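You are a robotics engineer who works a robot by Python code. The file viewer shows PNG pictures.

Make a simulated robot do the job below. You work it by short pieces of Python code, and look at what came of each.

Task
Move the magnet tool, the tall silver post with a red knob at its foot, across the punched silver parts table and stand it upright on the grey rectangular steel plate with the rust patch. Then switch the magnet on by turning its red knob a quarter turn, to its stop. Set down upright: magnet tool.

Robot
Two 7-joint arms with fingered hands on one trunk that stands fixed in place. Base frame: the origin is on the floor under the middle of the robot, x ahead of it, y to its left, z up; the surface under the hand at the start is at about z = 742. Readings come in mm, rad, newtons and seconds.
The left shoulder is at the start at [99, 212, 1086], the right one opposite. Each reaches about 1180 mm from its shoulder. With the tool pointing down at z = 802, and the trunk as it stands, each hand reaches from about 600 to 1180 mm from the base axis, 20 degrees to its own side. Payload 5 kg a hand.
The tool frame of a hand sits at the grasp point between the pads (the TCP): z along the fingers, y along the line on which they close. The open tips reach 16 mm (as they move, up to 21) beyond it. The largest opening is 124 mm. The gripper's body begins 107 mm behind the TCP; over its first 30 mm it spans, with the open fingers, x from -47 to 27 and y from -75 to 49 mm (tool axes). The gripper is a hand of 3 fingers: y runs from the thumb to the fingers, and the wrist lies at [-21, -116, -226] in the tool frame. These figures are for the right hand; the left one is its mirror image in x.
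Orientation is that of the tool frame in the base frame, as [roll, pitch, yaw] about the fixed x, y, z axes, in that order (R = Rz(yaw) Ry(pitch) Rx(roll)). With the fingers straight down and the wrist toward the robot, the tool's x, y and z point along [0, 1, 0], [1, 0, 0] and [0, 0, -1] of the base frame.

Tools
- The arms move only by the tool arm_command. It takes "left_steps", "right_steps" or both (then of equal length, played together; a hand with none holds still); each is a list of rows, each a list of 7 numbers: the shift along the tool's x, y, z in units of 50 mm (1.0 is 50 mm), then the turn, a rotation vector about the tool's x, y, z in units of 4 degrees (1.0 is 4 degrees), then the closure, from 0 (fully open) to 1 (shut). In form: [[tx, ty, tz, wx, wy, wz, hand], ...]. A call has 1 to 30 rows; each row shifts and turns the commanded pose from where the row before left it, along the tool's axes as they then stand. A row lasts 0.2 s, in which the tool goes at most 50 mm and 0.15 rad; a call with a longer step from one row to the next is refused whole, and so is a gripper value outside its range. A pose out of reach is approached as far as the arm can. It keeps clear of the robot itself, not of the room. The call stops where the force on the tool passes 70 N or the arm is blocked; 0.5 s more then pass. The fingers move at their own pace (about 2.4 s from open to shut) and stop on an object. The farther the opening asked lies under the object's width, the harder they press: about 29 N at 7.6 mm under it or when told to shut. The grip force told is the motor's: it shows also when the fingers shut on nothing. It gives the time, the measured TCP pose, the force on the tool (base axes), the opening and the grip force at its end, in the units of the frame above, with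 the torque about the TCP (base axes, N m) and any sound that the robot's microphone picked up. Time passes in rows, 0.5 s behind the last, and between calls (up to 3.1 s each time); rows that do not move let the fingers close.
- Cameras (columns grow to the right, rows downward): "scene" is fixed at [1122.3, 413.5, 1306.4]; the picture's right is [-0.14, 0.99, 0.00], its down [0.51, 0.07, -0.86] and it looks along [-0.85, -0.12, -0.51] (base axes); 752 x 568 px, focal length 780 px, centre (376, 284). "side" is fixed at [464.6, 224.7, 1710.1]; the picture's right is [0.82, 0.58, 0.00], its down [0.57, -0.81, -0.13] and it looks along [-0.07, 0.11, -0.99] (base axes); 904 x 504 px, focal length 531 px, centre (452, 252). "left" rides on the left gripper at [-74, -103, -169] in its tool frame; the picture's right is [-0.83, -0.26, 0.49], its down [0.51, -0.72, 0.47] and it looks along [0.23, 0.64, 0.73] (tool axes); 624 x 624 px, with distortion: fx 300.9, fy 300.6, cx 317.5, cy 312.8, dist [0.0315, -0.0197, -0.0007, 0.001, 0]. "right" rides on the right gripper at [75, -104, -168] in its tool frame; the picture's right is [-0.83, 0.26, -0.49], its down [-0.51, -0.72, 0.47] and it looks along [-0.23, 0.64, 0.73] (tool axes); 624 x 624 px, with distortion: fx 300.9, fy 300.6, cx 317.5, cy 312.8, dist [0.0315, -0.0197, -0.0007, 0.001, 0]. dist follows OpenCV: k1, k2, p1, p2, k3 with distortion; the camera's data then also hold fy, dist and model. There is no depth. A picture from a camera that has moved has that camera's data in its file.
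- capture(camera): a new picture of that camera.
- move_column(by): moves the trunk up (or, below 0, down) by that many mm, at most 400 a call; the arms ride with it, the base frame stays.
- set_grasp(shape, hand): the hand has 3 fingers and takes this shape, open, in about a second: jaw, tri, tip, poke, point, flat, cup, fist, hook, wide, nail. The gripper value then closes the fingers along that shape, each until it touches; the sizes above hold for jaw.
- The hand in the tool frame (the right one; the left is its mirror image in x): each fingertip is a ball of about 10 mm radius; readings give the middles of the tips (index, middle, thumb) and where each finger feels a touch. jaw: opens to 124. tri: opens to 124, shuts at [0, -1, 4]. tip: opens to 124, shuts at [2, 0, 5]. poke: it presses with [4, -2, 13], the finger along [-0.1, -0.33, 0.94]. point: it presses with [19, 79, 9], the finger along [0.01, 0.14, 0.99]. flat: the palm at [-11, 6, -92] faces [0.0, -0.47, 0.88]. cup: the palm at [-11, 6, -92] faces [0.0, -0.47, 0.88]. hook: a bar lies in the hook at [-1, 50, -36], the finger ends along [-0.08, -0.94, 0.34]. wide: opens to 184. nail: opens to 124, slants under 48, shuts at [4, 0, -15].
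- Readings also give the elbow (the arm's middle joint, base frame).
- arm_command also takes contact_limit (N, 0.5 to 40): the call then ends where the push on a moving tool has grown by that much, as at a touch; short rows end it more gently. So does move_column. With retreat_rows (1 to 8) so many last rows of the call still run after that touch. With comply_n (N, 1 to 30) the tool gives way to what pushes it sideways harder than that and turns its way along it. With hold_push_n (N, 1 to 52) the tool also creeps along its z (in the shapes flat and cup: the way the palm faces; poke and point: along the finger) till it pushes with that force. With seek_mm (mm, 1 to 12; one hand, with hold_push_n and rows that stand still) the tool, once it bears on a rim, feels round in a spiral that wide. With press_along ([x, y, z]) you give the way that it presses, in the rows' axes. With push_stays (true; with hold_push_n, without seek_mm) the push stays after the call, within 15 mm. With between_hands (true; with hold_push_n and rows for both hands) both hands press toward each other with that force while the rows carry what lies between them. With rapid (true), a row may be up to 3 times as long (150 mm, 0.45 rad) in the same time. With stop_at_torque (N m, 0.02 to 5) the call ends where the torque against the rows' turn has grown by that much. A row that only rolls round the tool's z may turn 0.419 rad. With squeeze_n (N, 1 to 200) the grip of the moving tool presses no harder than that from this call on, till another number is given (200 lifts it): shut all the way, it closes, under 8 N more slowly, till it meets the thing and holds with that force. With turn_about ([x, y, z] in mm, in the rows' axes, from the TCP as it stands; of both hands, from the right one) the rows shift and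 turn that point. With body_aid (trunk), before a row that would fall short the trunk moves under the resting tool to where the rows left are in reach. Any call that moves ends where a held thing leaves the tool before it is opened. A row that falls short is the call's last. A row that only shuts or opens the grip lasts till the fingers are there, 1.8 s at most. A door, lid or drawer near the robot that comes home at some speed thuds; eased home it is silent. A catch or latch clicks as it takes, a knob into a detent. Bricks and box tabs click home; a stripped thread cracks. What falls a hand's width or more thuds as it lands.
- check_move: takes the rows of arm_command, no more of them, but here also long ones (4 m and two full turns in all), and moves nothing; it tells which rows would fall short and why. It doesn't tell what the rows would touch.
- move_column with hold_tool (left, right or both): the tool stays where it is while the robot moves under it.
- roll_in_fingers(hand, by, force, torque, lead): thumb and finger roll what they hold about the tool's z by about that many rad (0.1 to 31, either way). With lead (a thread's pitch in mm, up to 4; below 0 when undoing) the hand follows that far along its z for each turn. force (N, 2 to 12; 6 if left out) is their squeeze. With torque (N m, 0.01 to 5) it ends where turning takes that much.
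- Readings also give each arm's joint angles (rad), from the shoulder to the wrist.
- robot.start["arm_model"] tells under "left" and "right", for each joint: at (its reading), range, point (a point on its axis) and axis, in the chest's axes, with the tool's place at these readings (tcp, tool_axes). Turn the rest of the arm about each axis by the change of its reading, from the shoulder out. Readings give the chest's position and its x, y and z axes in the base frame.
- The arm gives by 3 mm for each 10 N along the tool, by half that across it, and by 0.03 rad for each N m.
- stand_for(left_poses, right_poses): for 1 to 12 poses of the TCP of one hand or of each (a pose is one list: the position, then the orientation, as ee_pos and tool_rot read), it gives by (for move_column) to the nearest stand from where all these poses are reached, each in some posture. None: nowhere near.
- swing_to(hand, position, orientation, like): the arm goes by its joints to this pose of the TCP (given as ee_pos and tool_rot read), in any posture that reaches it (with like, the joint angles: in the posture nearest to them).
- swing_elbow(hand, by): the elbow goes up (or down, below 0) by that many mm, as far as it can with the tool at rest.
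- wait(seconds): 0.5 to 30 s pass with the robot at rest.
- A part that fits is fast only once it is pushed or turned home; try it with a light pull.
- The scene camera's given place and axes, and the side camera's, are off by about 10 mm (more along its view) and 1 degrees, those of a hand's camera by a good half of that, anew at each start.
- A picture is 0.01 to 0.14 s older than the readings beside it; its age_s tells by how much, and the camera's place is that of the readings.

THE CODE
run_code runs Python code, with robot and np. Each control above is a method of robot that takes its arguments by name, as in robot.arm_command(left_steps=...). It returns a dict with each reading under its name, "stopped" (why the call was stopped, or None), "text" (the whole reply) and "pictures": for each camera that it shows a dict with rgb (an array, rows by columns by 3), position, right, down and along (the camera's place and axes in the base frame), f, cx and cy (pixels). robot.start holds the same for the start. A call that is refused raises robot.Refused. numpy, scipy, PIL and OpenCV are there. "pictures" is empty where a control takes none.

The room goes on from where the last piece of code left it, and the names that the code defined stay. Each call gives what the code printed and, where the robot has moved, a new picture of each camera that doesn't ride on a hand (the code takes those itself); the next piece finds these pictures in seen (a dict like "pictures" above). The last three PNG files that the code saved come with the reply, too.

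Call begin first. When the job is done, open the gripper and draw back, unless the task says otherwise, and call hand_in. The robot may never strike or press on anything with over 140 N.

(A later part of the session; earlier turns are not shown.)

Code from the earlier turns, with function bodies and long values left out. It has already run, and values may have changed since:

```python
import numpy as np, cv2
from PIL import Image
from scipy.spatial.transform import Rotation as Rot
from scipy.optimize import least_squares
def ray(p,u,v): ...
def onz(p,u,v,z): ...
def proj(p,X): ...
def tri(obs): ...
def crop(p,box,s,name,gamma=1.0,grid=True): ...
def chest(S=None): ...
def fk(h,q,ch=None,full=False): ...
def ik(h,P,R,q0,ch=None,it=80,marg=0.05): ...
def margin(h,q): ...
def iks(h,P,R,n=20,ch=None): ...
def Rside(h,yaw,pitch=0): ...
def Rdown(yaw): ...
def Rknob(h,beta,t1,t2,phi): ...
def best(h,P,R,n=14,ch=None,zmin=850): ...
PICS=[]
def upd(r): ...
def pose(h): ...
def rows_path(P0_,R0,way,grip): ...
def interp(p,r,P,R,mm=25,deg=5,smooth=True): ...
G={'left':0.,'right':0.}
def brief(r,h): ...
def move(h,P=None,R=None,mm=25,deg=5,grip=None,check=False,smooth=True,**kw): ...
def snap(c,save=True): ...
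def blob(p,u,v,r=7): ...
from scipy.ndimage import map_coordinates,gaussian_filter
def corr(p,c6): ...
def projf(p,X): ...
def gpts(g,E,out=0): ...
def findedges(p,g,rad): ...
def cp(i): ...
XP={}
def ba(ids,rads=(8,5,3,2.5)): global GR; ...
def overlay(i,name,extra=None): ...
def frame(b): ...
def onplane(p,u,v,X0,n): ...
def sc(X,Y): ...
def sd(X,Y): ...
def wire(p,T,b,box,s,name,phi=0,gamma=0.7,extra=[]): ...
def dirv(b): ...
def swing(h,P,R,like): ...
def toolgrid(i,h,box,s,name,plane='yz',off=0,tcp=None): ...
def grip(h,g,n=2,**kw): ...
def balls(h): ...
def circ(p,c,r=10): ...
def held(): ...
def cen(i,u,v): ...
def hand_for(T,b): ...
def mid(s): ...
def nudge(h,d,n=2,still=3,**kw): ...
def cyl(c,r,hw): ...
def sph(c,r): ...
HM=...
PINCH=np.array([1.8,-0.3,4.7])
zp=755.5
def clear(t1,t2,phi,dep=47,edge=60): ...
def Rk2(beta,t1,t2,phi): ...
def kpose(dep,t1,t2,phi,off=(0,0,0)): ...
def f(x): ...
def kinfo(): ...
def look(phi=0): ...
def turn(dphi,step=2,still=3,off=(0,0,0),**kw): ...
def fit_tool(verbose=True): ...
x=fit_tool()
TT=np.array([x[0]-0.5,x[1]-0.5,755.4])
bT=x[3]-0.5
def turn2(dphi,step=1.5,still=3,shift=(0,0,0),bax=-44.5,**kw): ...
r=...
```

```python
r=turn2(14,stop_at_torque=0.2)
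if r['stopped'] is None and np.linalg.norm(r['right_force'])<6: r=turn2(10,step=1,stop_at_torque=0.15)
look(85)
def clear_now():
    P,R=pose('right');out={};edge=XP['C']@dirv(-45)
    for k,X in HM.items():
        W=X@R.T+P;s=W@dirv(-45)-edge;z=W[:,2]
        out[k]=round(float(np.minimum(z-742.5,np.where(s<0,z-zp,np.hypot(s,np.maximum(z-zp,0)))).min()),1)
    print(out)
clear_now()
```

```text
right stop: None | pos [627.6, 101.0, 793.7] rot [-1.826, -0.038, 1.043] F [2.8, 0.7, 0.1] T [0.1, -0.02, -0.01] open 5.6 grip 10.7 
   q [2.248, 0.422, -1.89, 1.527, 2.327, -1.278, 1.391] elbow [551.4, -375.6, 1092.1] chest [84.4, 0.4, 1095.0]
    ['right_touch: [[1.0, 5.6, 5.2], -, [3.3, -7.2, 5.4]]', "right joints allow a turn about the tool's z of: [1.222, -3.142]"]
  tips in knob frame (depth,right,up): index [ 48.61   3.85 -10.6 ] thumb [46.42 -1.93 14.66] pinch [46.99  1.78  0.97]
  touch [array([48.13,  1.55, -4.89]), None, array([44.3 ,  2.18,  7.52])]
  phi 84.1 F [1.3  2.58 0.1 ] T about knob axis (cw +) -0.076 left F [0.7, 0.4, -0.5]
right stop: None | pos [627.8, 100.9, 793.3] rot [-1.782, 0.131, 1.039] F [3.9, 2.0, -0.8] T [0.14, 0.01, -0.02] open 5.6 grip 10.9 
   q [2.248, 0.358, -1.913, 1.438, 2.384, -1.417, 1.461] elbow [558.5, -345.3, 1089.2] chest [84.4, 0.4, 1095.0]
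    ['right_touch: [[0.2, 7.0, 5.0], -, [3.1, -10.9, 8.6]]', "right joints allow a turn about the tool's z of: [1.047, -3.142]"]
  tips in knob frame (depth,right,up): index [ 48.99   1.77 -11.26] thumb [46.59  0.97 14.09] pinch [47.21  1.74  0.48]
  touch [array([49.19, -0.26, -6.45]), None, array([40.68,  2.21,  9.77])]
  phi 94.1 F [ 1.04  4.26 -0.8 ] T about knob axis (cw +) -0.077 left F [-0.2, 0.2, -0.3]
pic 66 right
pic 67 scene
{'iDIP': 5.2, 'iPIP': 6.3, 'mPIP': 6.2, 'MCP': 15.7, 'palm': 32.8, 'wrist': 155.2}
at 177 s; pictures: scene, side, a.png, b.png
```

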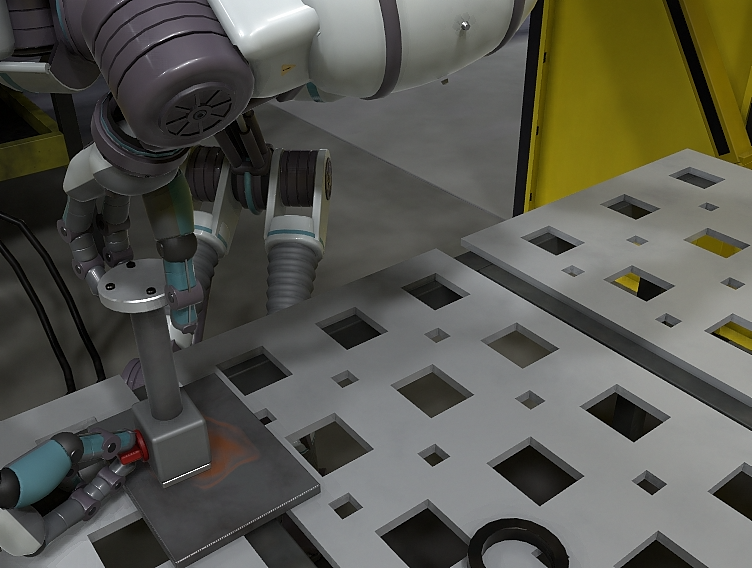

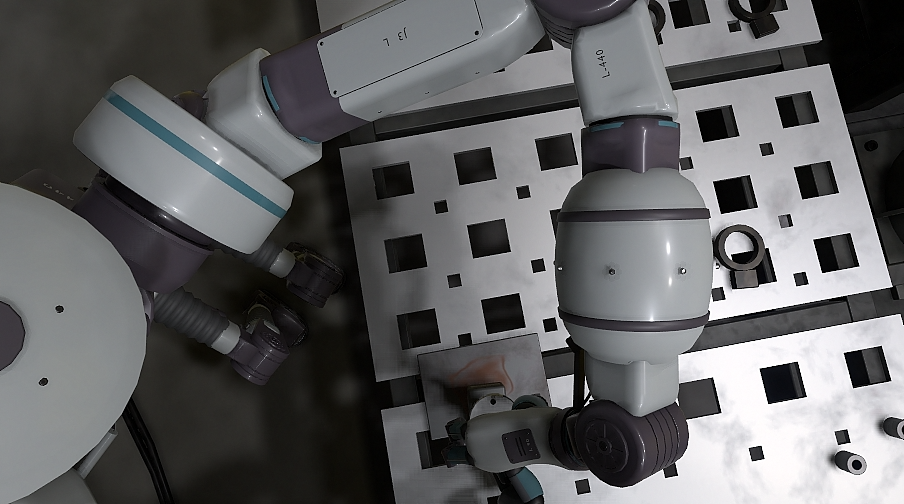

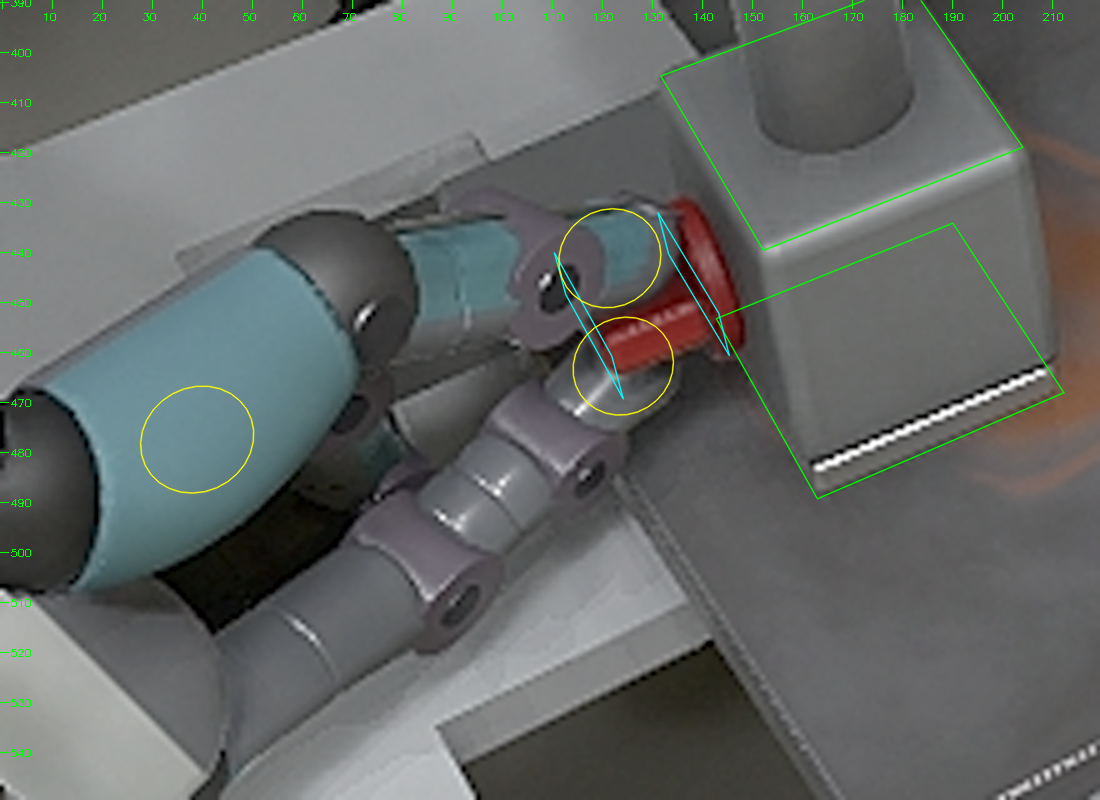

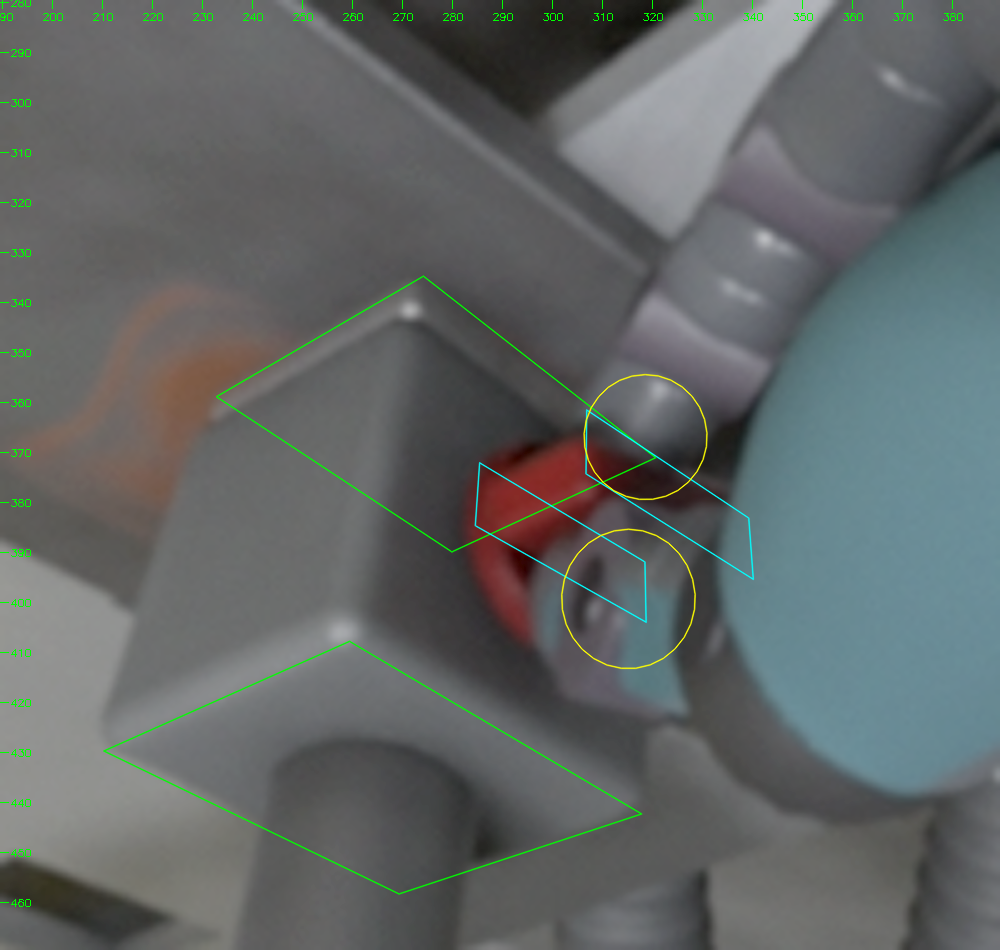

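```python
grip('right',1.0,n=2,squeeze_n=16);kinfo()
for k in range(3):
    r=turn2(5,step=1,still=4,bax=-36,shift=(-0.2,0.2,0),stop_at_torque=0.15);clear_now()
    if r['stopped'] or np.linalg.norm(r['right_force'])>8:break
look(90)
```

```text
right stop: None | pos [627.3, 100.5, 793.6] rot [-1.782, 0.132, 1.041] F [2.3, 1.7, 0.7] T [0.13, 0.06, -0.04] open 5.6 grip 16.2 
   q [2.248, 0.358, -1.913, 1.438, 2.384, -1.419, 1.459] elbow [558.5, -345.3, 1089.2] chest [84.1, 0.1, 1095.0]
    ['right_touch: [[1.2, 5.8, 5.2], -, [4.7, -12.4, 11.1]]', "right joints allow a turn about the tool's z of: [1.047, -3.142]"]
   tips [[4.6, 12.6, 5.1], [-13.0, -3.0, -72.1], [-0.5, -13.6, 2.7]]
  tips in knob frame (depth,right,up): index [ 49.02   2.88 -12.18] thumb [46.57  0.33 14.39] pinch [47.19  1.09  0.78]
  touch [array([48.38,  0.02, -5.16]), None, array([37.49,  2.29, 10.79])]
  phi 94.2 F [0.22 2.85 0.7 ] T about knob axis (cw +) -0.036 left F [-0.7, 0.2, 0.2]
right stop: None | pos [628.4, 100.8, 792.6] rot [-1.769, 0.217, 1.044] F [5.1, 1.6, -0.1] T [0.25, 0.2, -0.01] open 5.0 grip 15.9 
   q [2.248, 0.323, -1.927, 1.393, 2.407, -1.487, 1.496] elbow [563.4, -332.2, 1089.6] chest [84.4, 0.3, 1095.0]
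    ['right_touch: [[0.1, 5.1, 4.6], -, [3.7, -12.7, 10.5]]', "right joints allow a turn about the tool's z of: [0.873, -3.316]"]
  tips in knob frame (depth,right,up): index [ 50.18   0.26 -12.97] thumb [46.86  2.43 13.31] pinch [47.7   2.03 -0.3 ]
  touch [array([49.7 , -0.24, -5.09]), None, array([38.64,  3.39, 10.04])]
  phi 99.1 F [ 2.13  4.9  -0.1 ] T about knob axis (cw +) -0.009 left F [-0.1, -0.8, -0.8]
{'iDIP': 5.1, 'iPIP': 4.3, 'mPIP': 6.1, 'MCP': 13.0, 'palm': 34.2, 'wrist': 148.1}
right stop: None | pos [628.7, 101.0, 792.7] rot [-1.757, 0.302, 1.051] F [2.8, 0.2, -0.5] T [0.25, 0.19, -0.09] open 4.7 grip 15.8 
   q [2.248, 0.284, -1.951, 1.34, 2.435, -1.553, 1.524] elbow [567.1, -314.9, 1093.1] chest [83.9, -0.7, 1096.5]
    ['right_touch: [[0.1, 6.0, 4.1], -, [2.6, -14.0, 11.6]]', "right joints allow a turn about the tool's z of: [0.873, -3.316]"]
  tips in knob frame (depth,right,up): index [ 50.47  -0.54 -12.71] thumb [46.69  3.82 13.23] pinch [47.76  2.28 -0.28]
  touch [array([50.55, -0.37, -5.58]), None, array([37.51,  3.34, 11.11])]
  phi 103.9 F [ 1.68  2.25 -0.5 ] T about knob axis (cw +) -0.017 left F [-0.4, 0.0, 0.1]
{'iDIP': 5.2, 'iPIP': 3.4, 'mPIP': 7.2, 'MCP': 11.5, 'palm': 36.7, 'wrist': 141.4}
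right stop: None | pos [628.8, 101.6, 793.8] rot [-1.743, 0.389, 1.056] F [3.2, 0.1, 0.3] T [0.29, 0.19, -0.11] open 4.6 grip 16.1 
   q [2.243, 0.25, -1.965, 1.292, 2.457, -1.625, 1.56] elbow [572.6, -296.9, 1092.2] chest [83.8, -0.8, 1096.5]
    ['right_touch: [[-0.5, 6.0, 3.8], -, [3.0, -14.6, 13.2]]', "right joints allow a turn about the tool's z of: [0.698, -3.316]", 'heard: click']
  tips in knob frame (depth,right,up): index [ 50.3   -1.23 -11.35] thumb [45.84  4.88 14.79] pinch [47.39  2.65  0.75]
  touch [array([50.73, -0.85, -3.98]), None, array([35.21,  4.57, 11.98])]
  phi 108.9 F [2.02 2.48 0.3 ] T about knob axis (cw +) -0.042 left F [0.3, -0.6, 0.3]
{'iDIP': 5.8, 'iPIP': 3.8, 'mPIP': 9.6, 'MCP': 11.2, 'palm': 40.2, 'wrist': 134.7}
pic 68 right
pic 69 scene
at 183 s; pictures: scene, side, a.png, b.png
```

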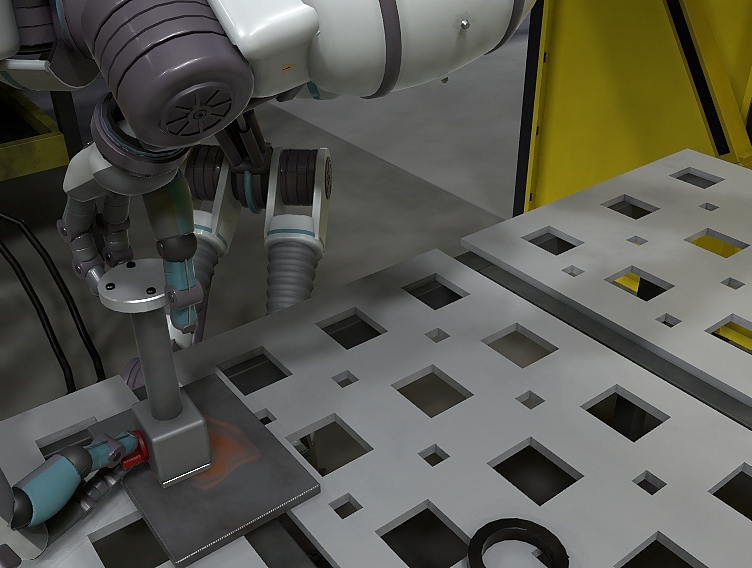

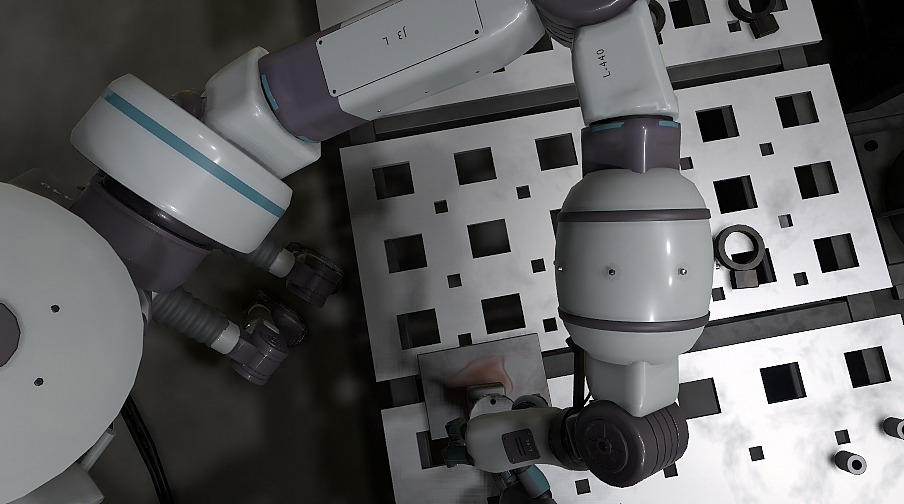

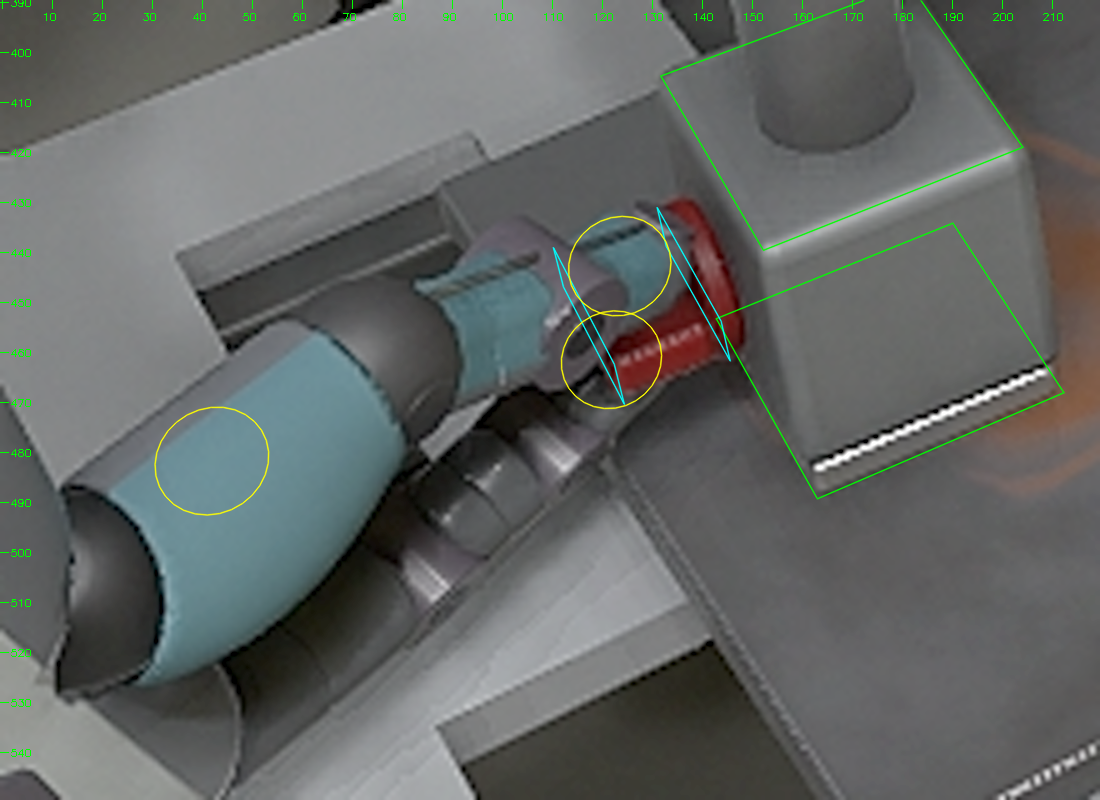

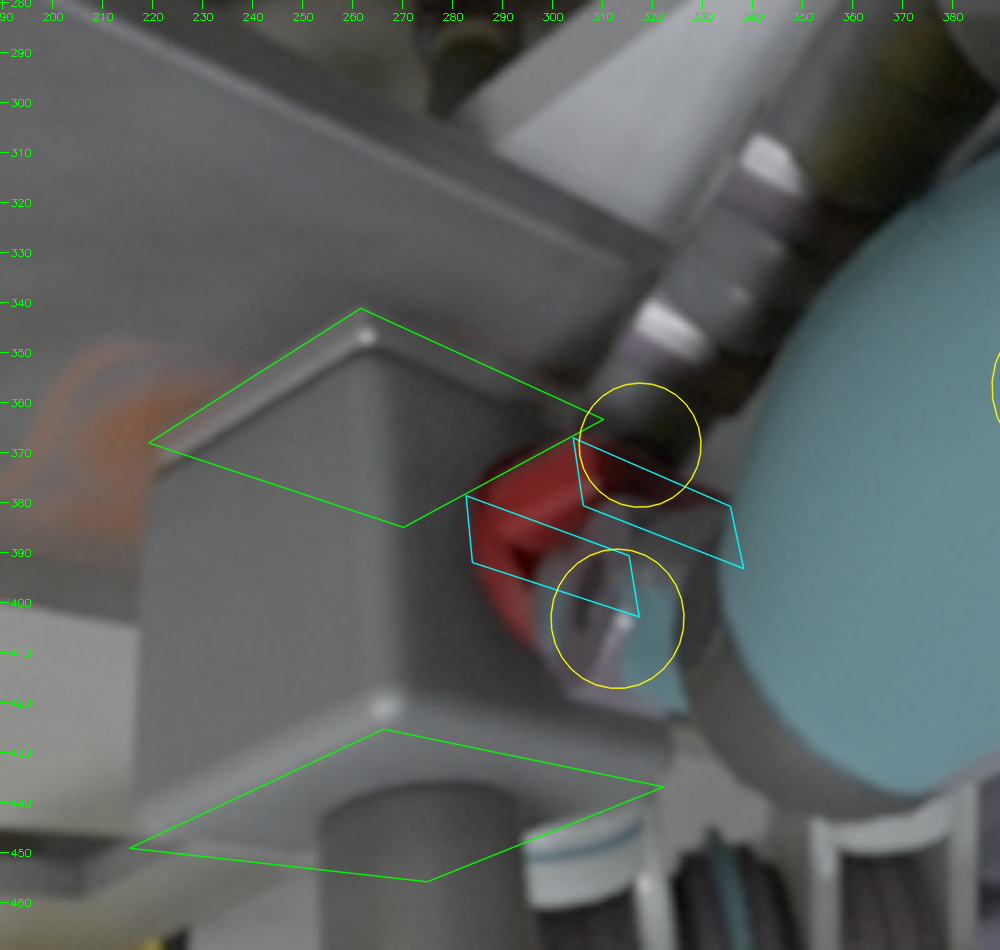

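```python
ids=[len(PICS)-1]
for k in range(2):
    r=turn2(4,step=1,still=5,bax=-36,shift=(-0.3,0.5,0),stop_at_torque=0.15);clear_now()
    snap('scene',False);ids.append(len(PICS)-1)
    if r['stopped'] or np.linalg.norm(r['right_force'])>8:break
def strip(ids,box,s,name):
    ims=[]
    for i in ids:
        crop(PICS[i],box,s,name,0.7);ims.append(np.array(Image.open(name)))
    Image.fromarray(np.concatenate(ims,1)).save(name)
strip([67]+ids,(110,425,155,475),8,'a.png')
```

```text
right stop: None | pos [629.2, 102.9, 793.1] rot [-1.741, 0.456, 1.054] F [0.2, 1.5, -0.2] T [0.31, 0.13, -0.02] open 4.8 grip 15.9 
   q [2.243, 0.222, -1.976, 1.257, 2.471, -1.677, 1.592] elbow [570.3, -285.3, 1090.5] chest [83.9, -0.7, 1096.5]
    ['right_touch: [[0.3, 6.8, 4.9], -, [2.9, -15.2, 14.1]]', "right joints allow a turn about the tool's z of: [0.524, -3.491]"]
  tips in knob frame (depth,right,up): index [ 49.09  -0.65 -12.61] thumb [45.38  6.17 12.55] pinch [46.69  3.74 -0.04]
  touch [array([49.12, -0.11, -5.69]), None, array([33.33,  6.17, 11.23])]
  phi 112.6 F [-1.    1.13 -0.2 ] T about knob axis (cw +) -0.102 left F [0.2, -1.3, 0.2]
{'iDIP': 5.3, 'iPIP': 3.2, 'mPIP': 10.4, 'MCP': 10.2, 'palm': 42.3, 'wrist': 129.2}
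pic 70 scene
right stop: None | pos [629.3, 103.0, 792.7] rot [-1.732, 0.519, 1.055] F [2.9, -0.3, -0.3] T [0.43, 0.09, -0.05] open 4.9 grip 15.9 
   q [2.224, 0.208, -1.951, 1.225, 2.463, -1.74, 1.644] elbow [575.1, -278.4, 1078.5] chest [83.2, 0.4, 1095.3]
    ['right_touch: [[0.6, 7.6, 4.9], -, [2.1, -15.8, 13.4]]', "right joints allow a turn about the tool's z of: [0.524, -3.491]"]
  tips in knob frame (depth,right,up): index [ 50.87  -1.35 -12.48] thumb [45.25  7.27 13.91] pinch [46.7   3.82 -0.49]
  touch [array([49.36, -0.46, -6.69]), None, array([33.87,  6.85, 11.43])]
  phi 116.1 F [ 2.12  2.   -0.3 ] T about knob axis (cw +) -0.211 left F [0.5, 0.6, -0.1]
{'iDIP': 5.4, 'iPIP': 2.9, 'mPIP': 11.4, 'MCP': 9.1, 'palm': 43.9, 'wrist': 122.8}
pic 71 scene
at 188 s; pictures: scene, side, a.png
```

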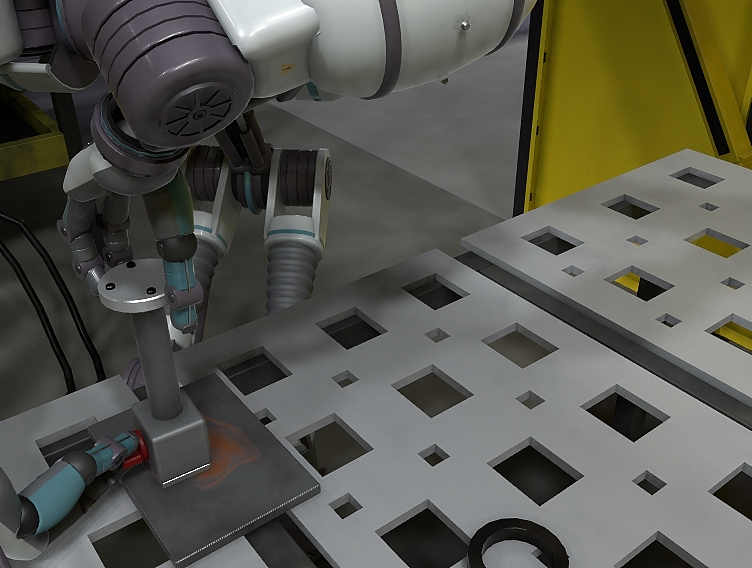

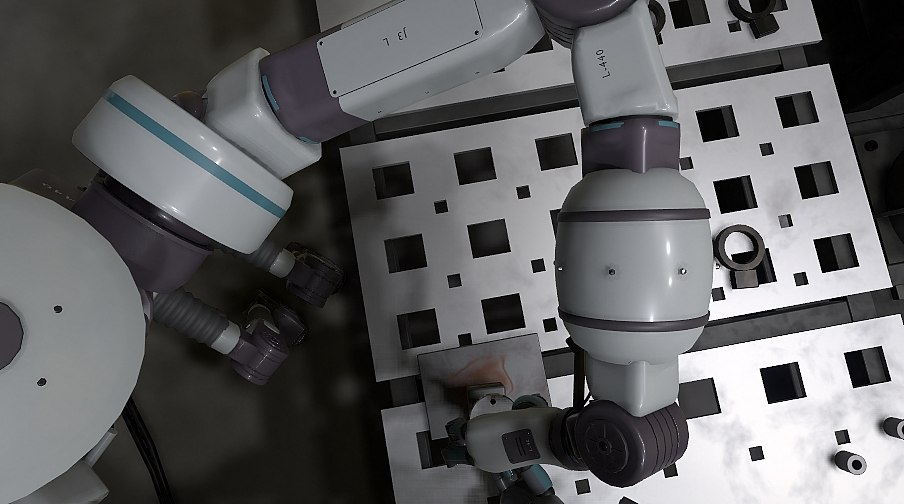

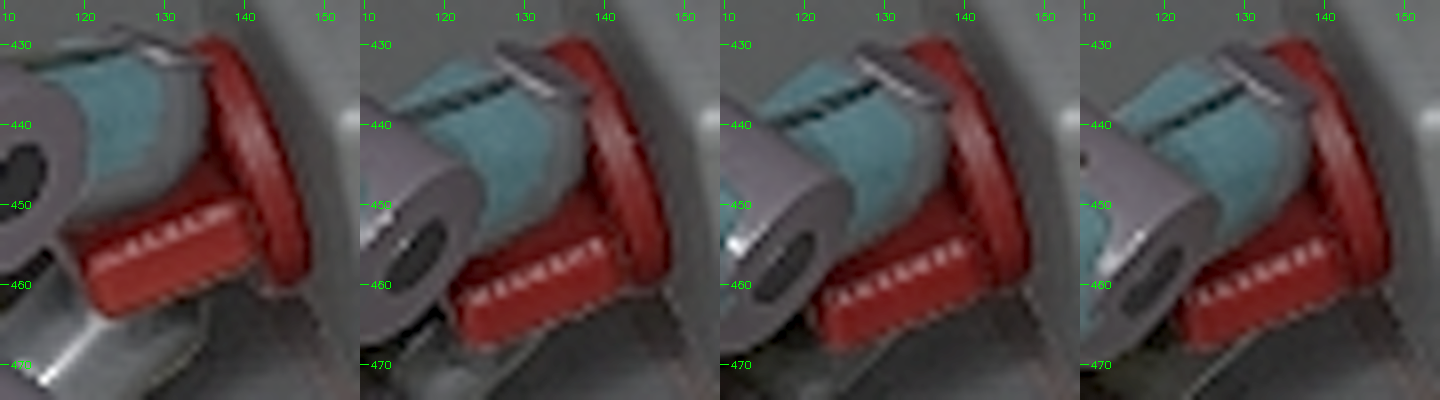

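```python
grip('right',1.0,n=4,squeeze_n=2);kinfo()
r=turn2(-12,step=1.5,bax=-33,shift=(0.5,-0.5,0.3));clear_now()
snap('scene',False);ids=[71,len(PICS)-1]
grip('right',0.89,n=3);kinfo();clear_now()
snap('scene',False);ids.append(len(PICS)-1)
strip(ids,(110,425,155,475),8,'a.png')
```

```text
right stop: None | pos [629.4, 102.8, 792.6] rot [-1.739, 0.525, 1.051] F [2.1, -0.3, 0.7] T [0.15, 0.07, -0.01] open 6.7 grip 2.3 
   q [2.225, 0.206, -1.955, 1.225, 2.463, -1.742, 1.649] elbow [575.4, -276.6, 1082.4] chest [83.3, 0.4, 1095.3]
    ['right_touch: [[-1.6, 6.1, 5.1], -, [2.8, -16.6, 12.9]]', "right joints allow a turn about the tool's z of: [0.524, -3.491]"]
   tips [[3.2, 14.2, 6.1], [-13.2, -4.1, -65.5], [-2.1, -14.5, 2.6]]
  tips in knob frame (depth,right,up): index [ 49.92  -1.62 -13.9 ] thumb [45.37  7.26 13.75] pinch [46.93  3.76 -0.63]
  touch [array([49.6 , -1.8 , -4.44]), None, array([34.  ,  7.95, 11.59])]
  phi 116.4 F [1.6  1.39 0.7 ] T about knob axis (cw +) -0.047 left F [-0.5, 0.6, 0.2]
right stop: None | pos [628.9, 101.4, 792.0] rot [-1.746, 0.32, 1.051] F [2.5, 0.2, 0.7] T [0.0, 0.06, -0.01] open 6.4 grip 1.8 
   q [2.215, 0.29, -1.895, 1.33, 2.4, -1.597, 1.559] elbow [569.0, -316.2, 1076.1] chest [83.1, 0.4, 1095.3]
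    ['right_touch: [[0.0, 5.9, 3.4], -, [1.9, -13.1, 11.2]]', "right joints allow a turn about the tool's z of: [0.698, -3.316]"]
  tips in knob frame (depth,right,up): index [ 51.02   0.41 -14.71] thumb [45.13  4.69 11.63] pinch [47.58  2.69 -0.96]
  touch [array([50.99,  0.11, -5.98]), None, array([38.21,  3.33,  9.89])]
  phi 105.1 F [1.48 2.02 0.7 ] T about knob axis (cw +) 0.044 left F [0.6, -0.1, -0.2]
{'iDIP': 4.5, 'iPIP': 2.2, 'mPIP': 6.4, 'MCP': 9.7, 'palm': 35.6, 'wrist': 137.7}
pic 72 scene
right stop: None | pos [627.7, 101.3, 792.8] rot [-1.748, 0.322, 1.055] F [-0.2, -1.1, 0.4] T [0.01, 0.01, -0.06] open 12.1 grip 0.1 
   q [2.215, 0.29, -1.897, 1.332, 2.4, -1.597, 1.559] elbow [569.0, -316.2, 1076.1] chest [82.9, 0.4, 1095.4]
    ['right_touch: [-, -, [3.5, -16.8, 13.4]]', "right joints allow a turn about the tool's z of: [0.698, -3.316]"]
   tips [[3.1, 17.3, 6.1], [-12.6, -4.2, -62.7], [-0.5, -18.8, 3.9]]
  tips in knob frame (depth,right,up): index [ 49.95  -1.81 -17.25] thumb [43.33  4.28 17.96] pinch [46.88  1.69 -0.18]
  touch [None, None, array([33.97,  3.76, 13.24])]
  phi 105.1 F [ 0.7  -0.87  0.4 ] T about knob axis (cw +) -0.0 left F [0.5, 0.5, -0.4]
{'iDIP': 4.4, 'iPIP': 3.1, 'mPIP': 7.3, 'MCP': 10.7, 'palm': 36.7, 'wrist': 138.7}
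pic 73 scene
at 194 s; pictures: scene, side, a.png
```

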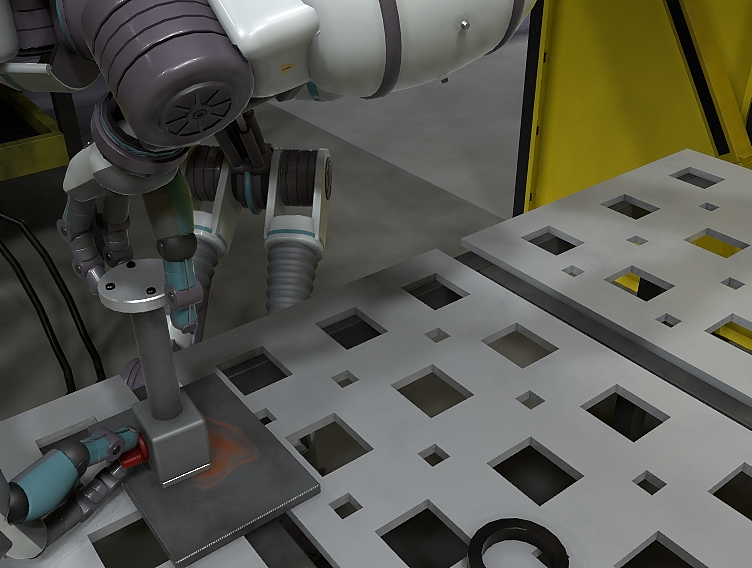

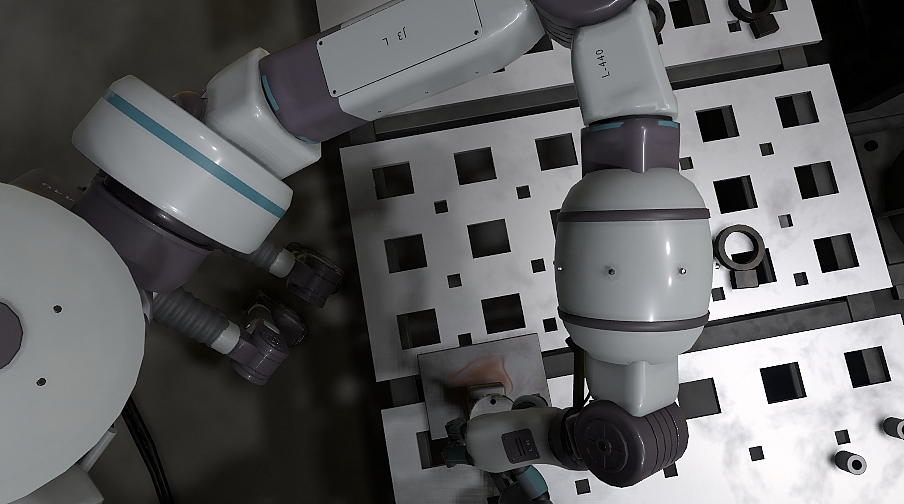

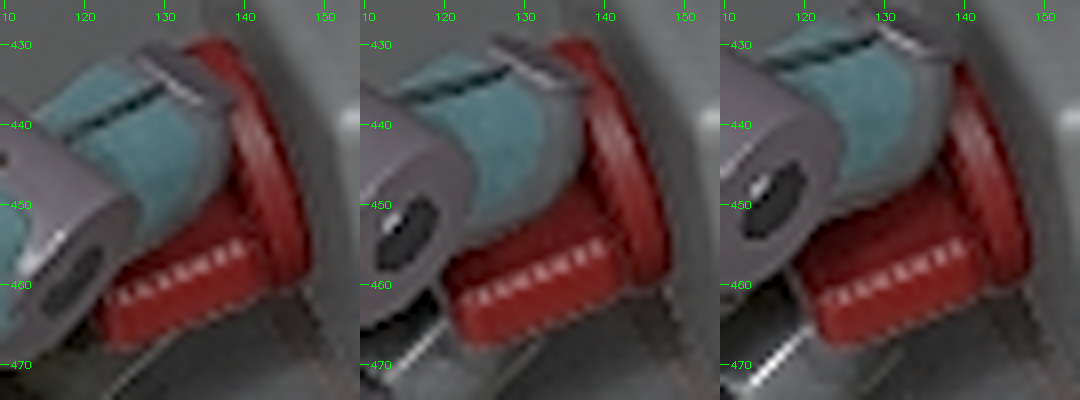

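```python
a=dirv(bT)
r=nudge('right',a*14+[0,0,1.5],n=8,still=0,contact_limit=4);brief(r,'right')
r=nudge('right',a*30+[0,0,18],n=8,still=0,contact_limit=4);brief(r,'right')
P,R=pose('right')
move('right',P+a*40+[0,0,60],R,mm=12)
snap('scene',False);i_end=len(PICS)-1;snap('right',False)
strip([69,70,71,i_end],(110,425,155,475),8,'a.png')
def edgepos(i):
    im=PICS[i]['rgb'].astype(float);red=im[...,0]-(im[...,1]+im[...,2])/2;out=[]
    for u in range(127,139):
        col=red[455:473,u];k=col.argmax();out.append(455+np.clip(col[k:]/np.median(col[max(0,k-1):k+2]),0,1).sum()+k)
    return round(float(np.mean(out)),2)
print([(i,edgepos(i)) for i in(67,69,70,71,72,73,i_end)])
wire(cp(i_end),TT,bT,(90,390,230,510),7,'b.png',phi=90)
u,v=projf(cp(i_end+1),TT+[0,0,36]+a*30)[0].astype(int);crop(PICS[i_end+1],(max(0,u-80),max(0,v-80),min(624,u+80),min(624,v+80)),5,'c.png',0.7)
```

```text
right stop: None | pos [637.3, 92.1, 794.5] rot [-1.749, 0.322, 1.055] F [-0.1, 0.3, -0.4] T [0.02, 0.0, 0.05] open 11.7 grip 0.0 
   q [2.213, 0.297, -1.892, 1.312, 2.395, -1.616, 1.545] elbow [568.3, -319.1, 1076.7] chest [82.8, 0.4, 1095.4]
    ["right joints allow a turn about the tool's z of: [0.698, -3.316]"]
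right stop: None | pos [656.6, 67.1, 813.4] rot [-1.749, 0.322, 1.055] F [-0.6, 0.2, -0.4] T [0.04, 0.01, -0.02] open 11.7 grip 0.1 
   q [2.227, 0.318, -1.878, 1.274, 2.393, -1.676, 1.517] elbow [562.7, -329.6, 1084.8] chest [82.9, 0.5, 1095.3]
    ["right joints allow a turn about the tool's z of: [0.698, -3.316]"]
right stop: None | pos [683.5, 39.4, 872.9] rot [-1.751, 0.323, 1.052] F [-0.1, 0.0, -0.2] T [-0.02, 0.0, 0.0] open 11.7 grip 0.0 
   q [2.293, 0.344, -1.855, 1.229, 2.424, -1.778, 1.501] elbow [562.2, -339.3, 1113.0] chest [83.1, -0.7, 1093.6]
    ["right joints allow a turn about the tool's z of: [0.524, -3.316]"]
pic 74 scene
pic 75 right
[(67, 461.43), (69, 465.49), (70, 465.69), (71, 465.68), (72, 465.63), (73, 465.64), (74, 465.29)]
at 200 s; pictures: scene, side, a.png, b.png, c.png
```

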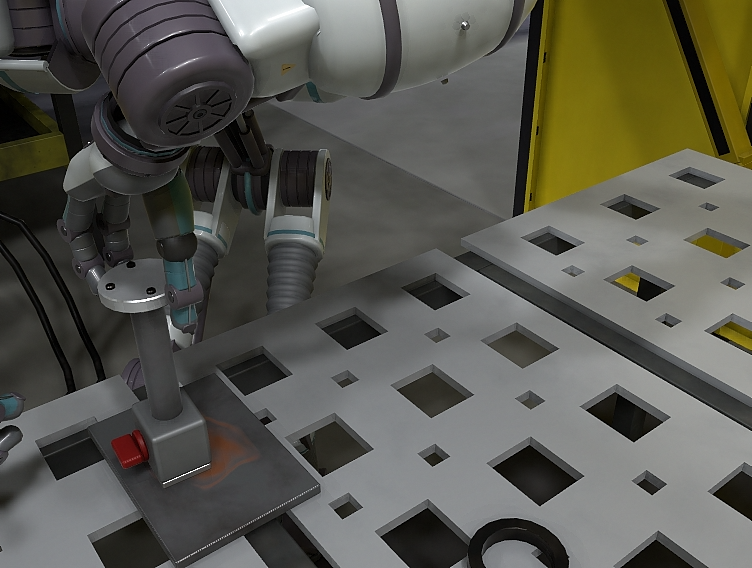

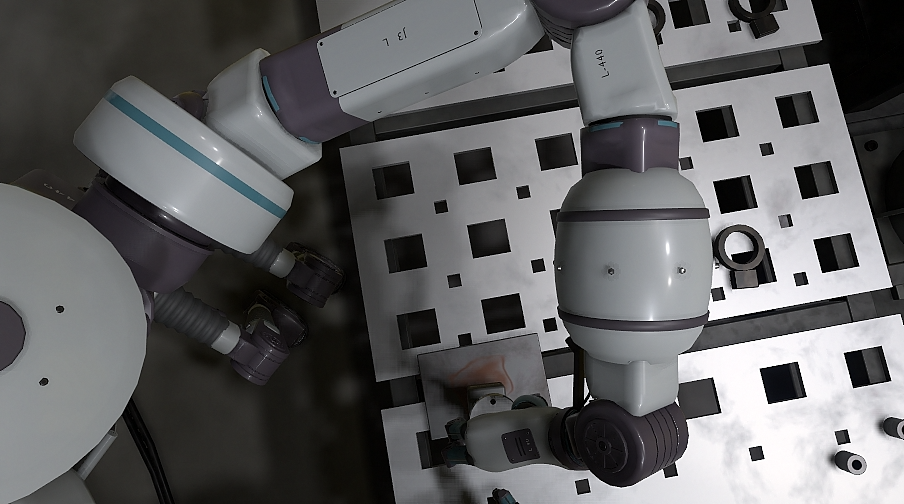

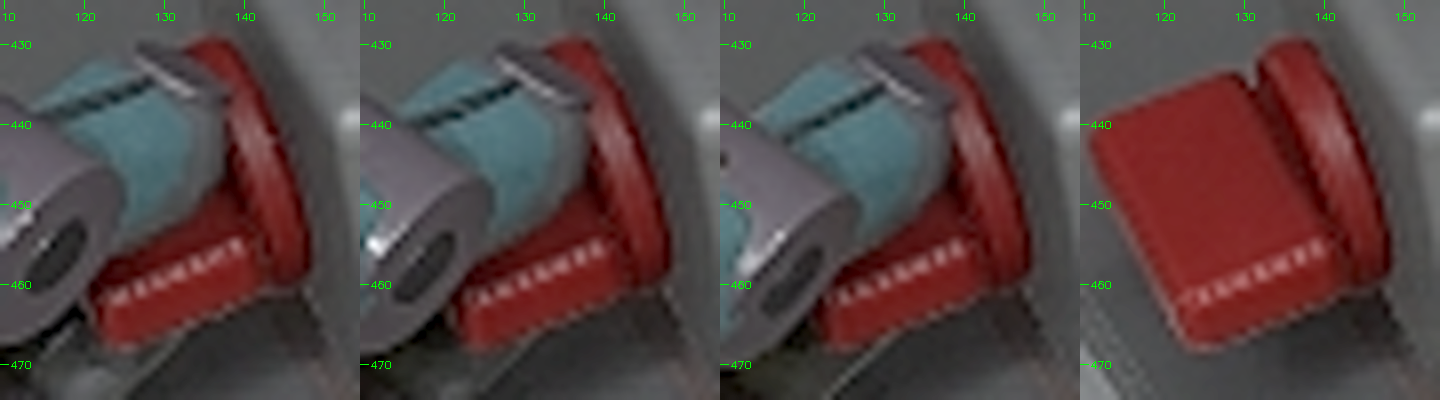

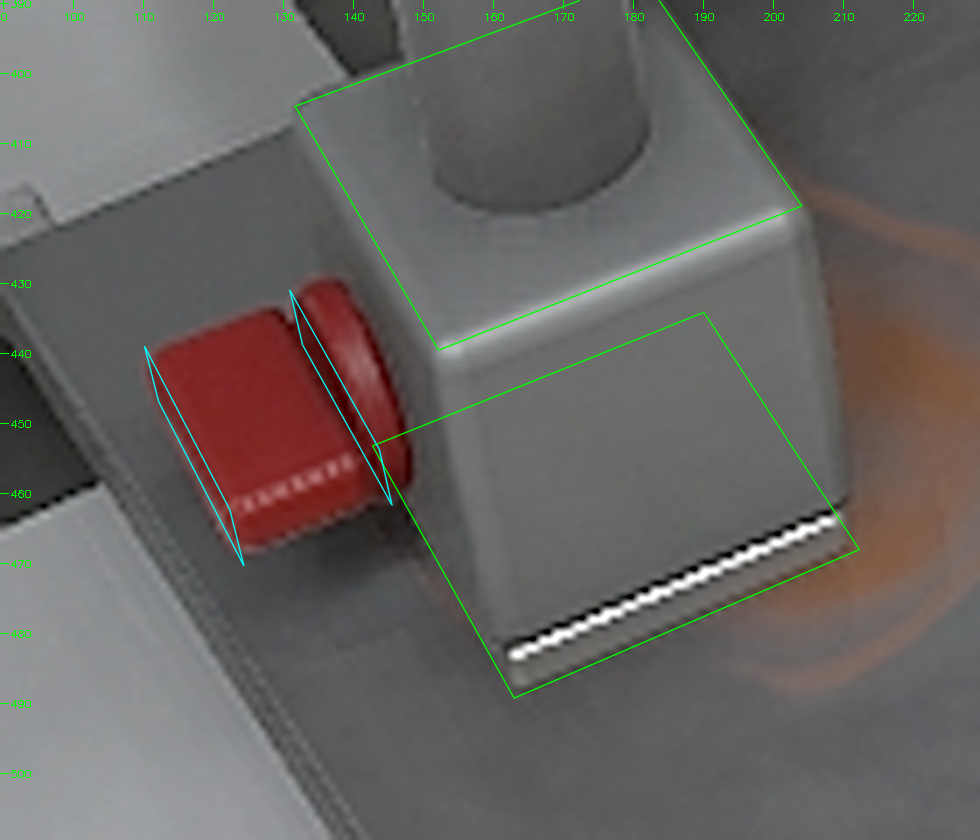

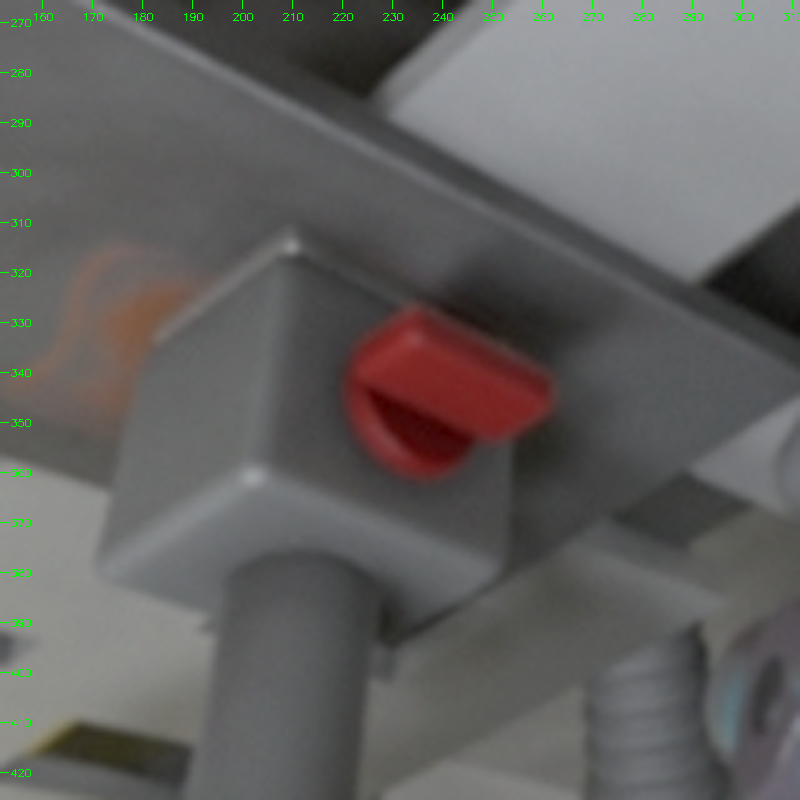

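```python
grip('left',0.0,n=2,squeeze_n=200)
P,R=pose('left')
move('left',P+[0,0,90],R,mm=10,contact_limit=5)
P,R=pose('left')
o=move('left',[520,340,1070],Rdown(-95),check=True)
if 'every row is in reach' in o['text']: move('left',[520,340,1070],Rdown(-95),mm=20,deg=3)
P,R=pose('right')
move('right',P+a*30+[0,0,70],Rk2(-44,18,14,60),mm=12,deg=4)
grip('right',0.0,n=2,squeeze_n=200)
r=upd(robot.wait(seconds=3));brief(r,'right');brief(r,'left')
snap('scene',False);i_f=len(PICS)-1;snap('side',False);snap('right',False)
wire(cp(i_f),TT,bT,(60,240,340,568),3,'a.png',phi=90);print(edgepos(i_f))
strip([3,i_f+1],(330,0,904,504),1.3,'b.png')
strip([71,i_end,i_f],(105,425,155,475),8,'c.png')
```

```text
left stop: None | pos [591.4, 140.6, 951.7] rot [3.141, -0.006, -0.581] F [-0.2, 0.0, -0.4] T [0.04, -0.04, 0.0] open 123.5 grip 0.0 
   q [-0.353, 2.271, 1.037, 1.939, 2.536, -1.204, -1.4] elbow [388.0, 559.7, 1249.1] chest [83.1, -0.7, 1093.5]
    ["left joints allow a turn about the tool's z of: [1.92, -1.396]"]
   tips [[-8.5, 70.7, 4.3], [15.9, 71.9, 4.9], [0.0, -72.0, 2.3]]
left stop: None | pos [592.5, 138.0, 1033.5] rot [3.141, -0.007, -0.583] F [-0.4, 0.0, 0.4] T [0.01, -0.01, 0.04] open 123.5 grip 0.1 
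   q [-0.271, 2.285, 1.093, 1.885, 2.613, -1.311, -1.354] elbow [375.0, 552.6, 1278.7] chest [83.0, -0.8, 1093.6]
    ["left joints allow a turn about the tool's z of: [1.571, -3.665]"]
14 every row is in reach
left fingertips at the last pose, as now bent (base frame): [[506.0, 271.0, 1066.0], [531.0, 268.0, 1065.0], [528.0, 413.0, 1068.0]]
left stop: None | pos [520.1, 340.1, 1069.5] rot [-3.134, 0.003, -0.091] F [-0.9, 0.6, 0.5] T [0.01, -0.01, 0.01] open 123.5 grip 0.0 
   q [0.035, 1.778, 0.976, 2.005, 2.431, -1.478, -0.99] elbow [189.6, 673.7, 1175.0] chest [83.2, -0.9, 1093.6]
    ["left joints allow a turn about the tool's z of: [2.094, -4.014]"]
right stop: None | pos [702.4, 15.0, 942.5] rot [-1.971, -0.419, 1.142] F [0.0, -0.3, -0.4] T [0.0, 0.04, -0.02] open 11.7 grip 0.0 
   q [2.316, 0.63, -1.665, 1.532, 2.288, -1.326, 1.122] elbow [505.7, -464.3, 1119.8] chest [84.2, 0.5, 1091.6]
    ["right joints allow a turn about the tool's z of: [1.396, -2.618]"]
right stop: None | pos [702.6, 14.9, 942.4] rot [-1.972, -0.421, 1.143] F [0.3, 0.2, -0.7] T [-0.02, 0.0, -0.05] open 116.5 grip 0.0 
   q [2.316, 0.63, -1.665, 1.532, 2.288, -1.326, 1.122] elbow [505.7, -464.3, 1119.8] chest [84.4, 0.3, 1091.5]
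    ["right joints allow a turn about the tool's z of: [1.396, -2.793]"]
   tips [[0.4, 70.6, 2.9], [-13.1, -3.6, -57.3], [0.6, -73.1, 2.0]]
right stop: None | pos [702.6, 14.9, 942.4] rot [-1.972, -0.421, 1.143] F [0.3, -0.7, 0.8] T [0.0, -0.01, 0.0] open 116.5 grip 0.1 
   q [2.316, 0.63, -1.665, 1.532, 2.288, -1.326, 1.122] elbow [505.7, -464.3, 1119.8] chest [84.4, 0.3, 1091.5]
left stop: None | pos [521.1, 340.7, 1070.4] rot [-3.134, 0.003, -0.091] F [0.0, -0.1, 0.7] T [-0.03, -0.01, -0.03] open 123.5 grip 0.1 
   q [0.04, 1.78, 0.977, 2.004, 2.435, -1.482, -0.988] elbow [189.9, 672.2, 1172.1] chest [84.4, 0.3, 1091.5]
pic 76 scene
pic 77 side
pic 78 right
465.1
at 220 s; pictures: scene, side, a.png, b.png, c.png
```

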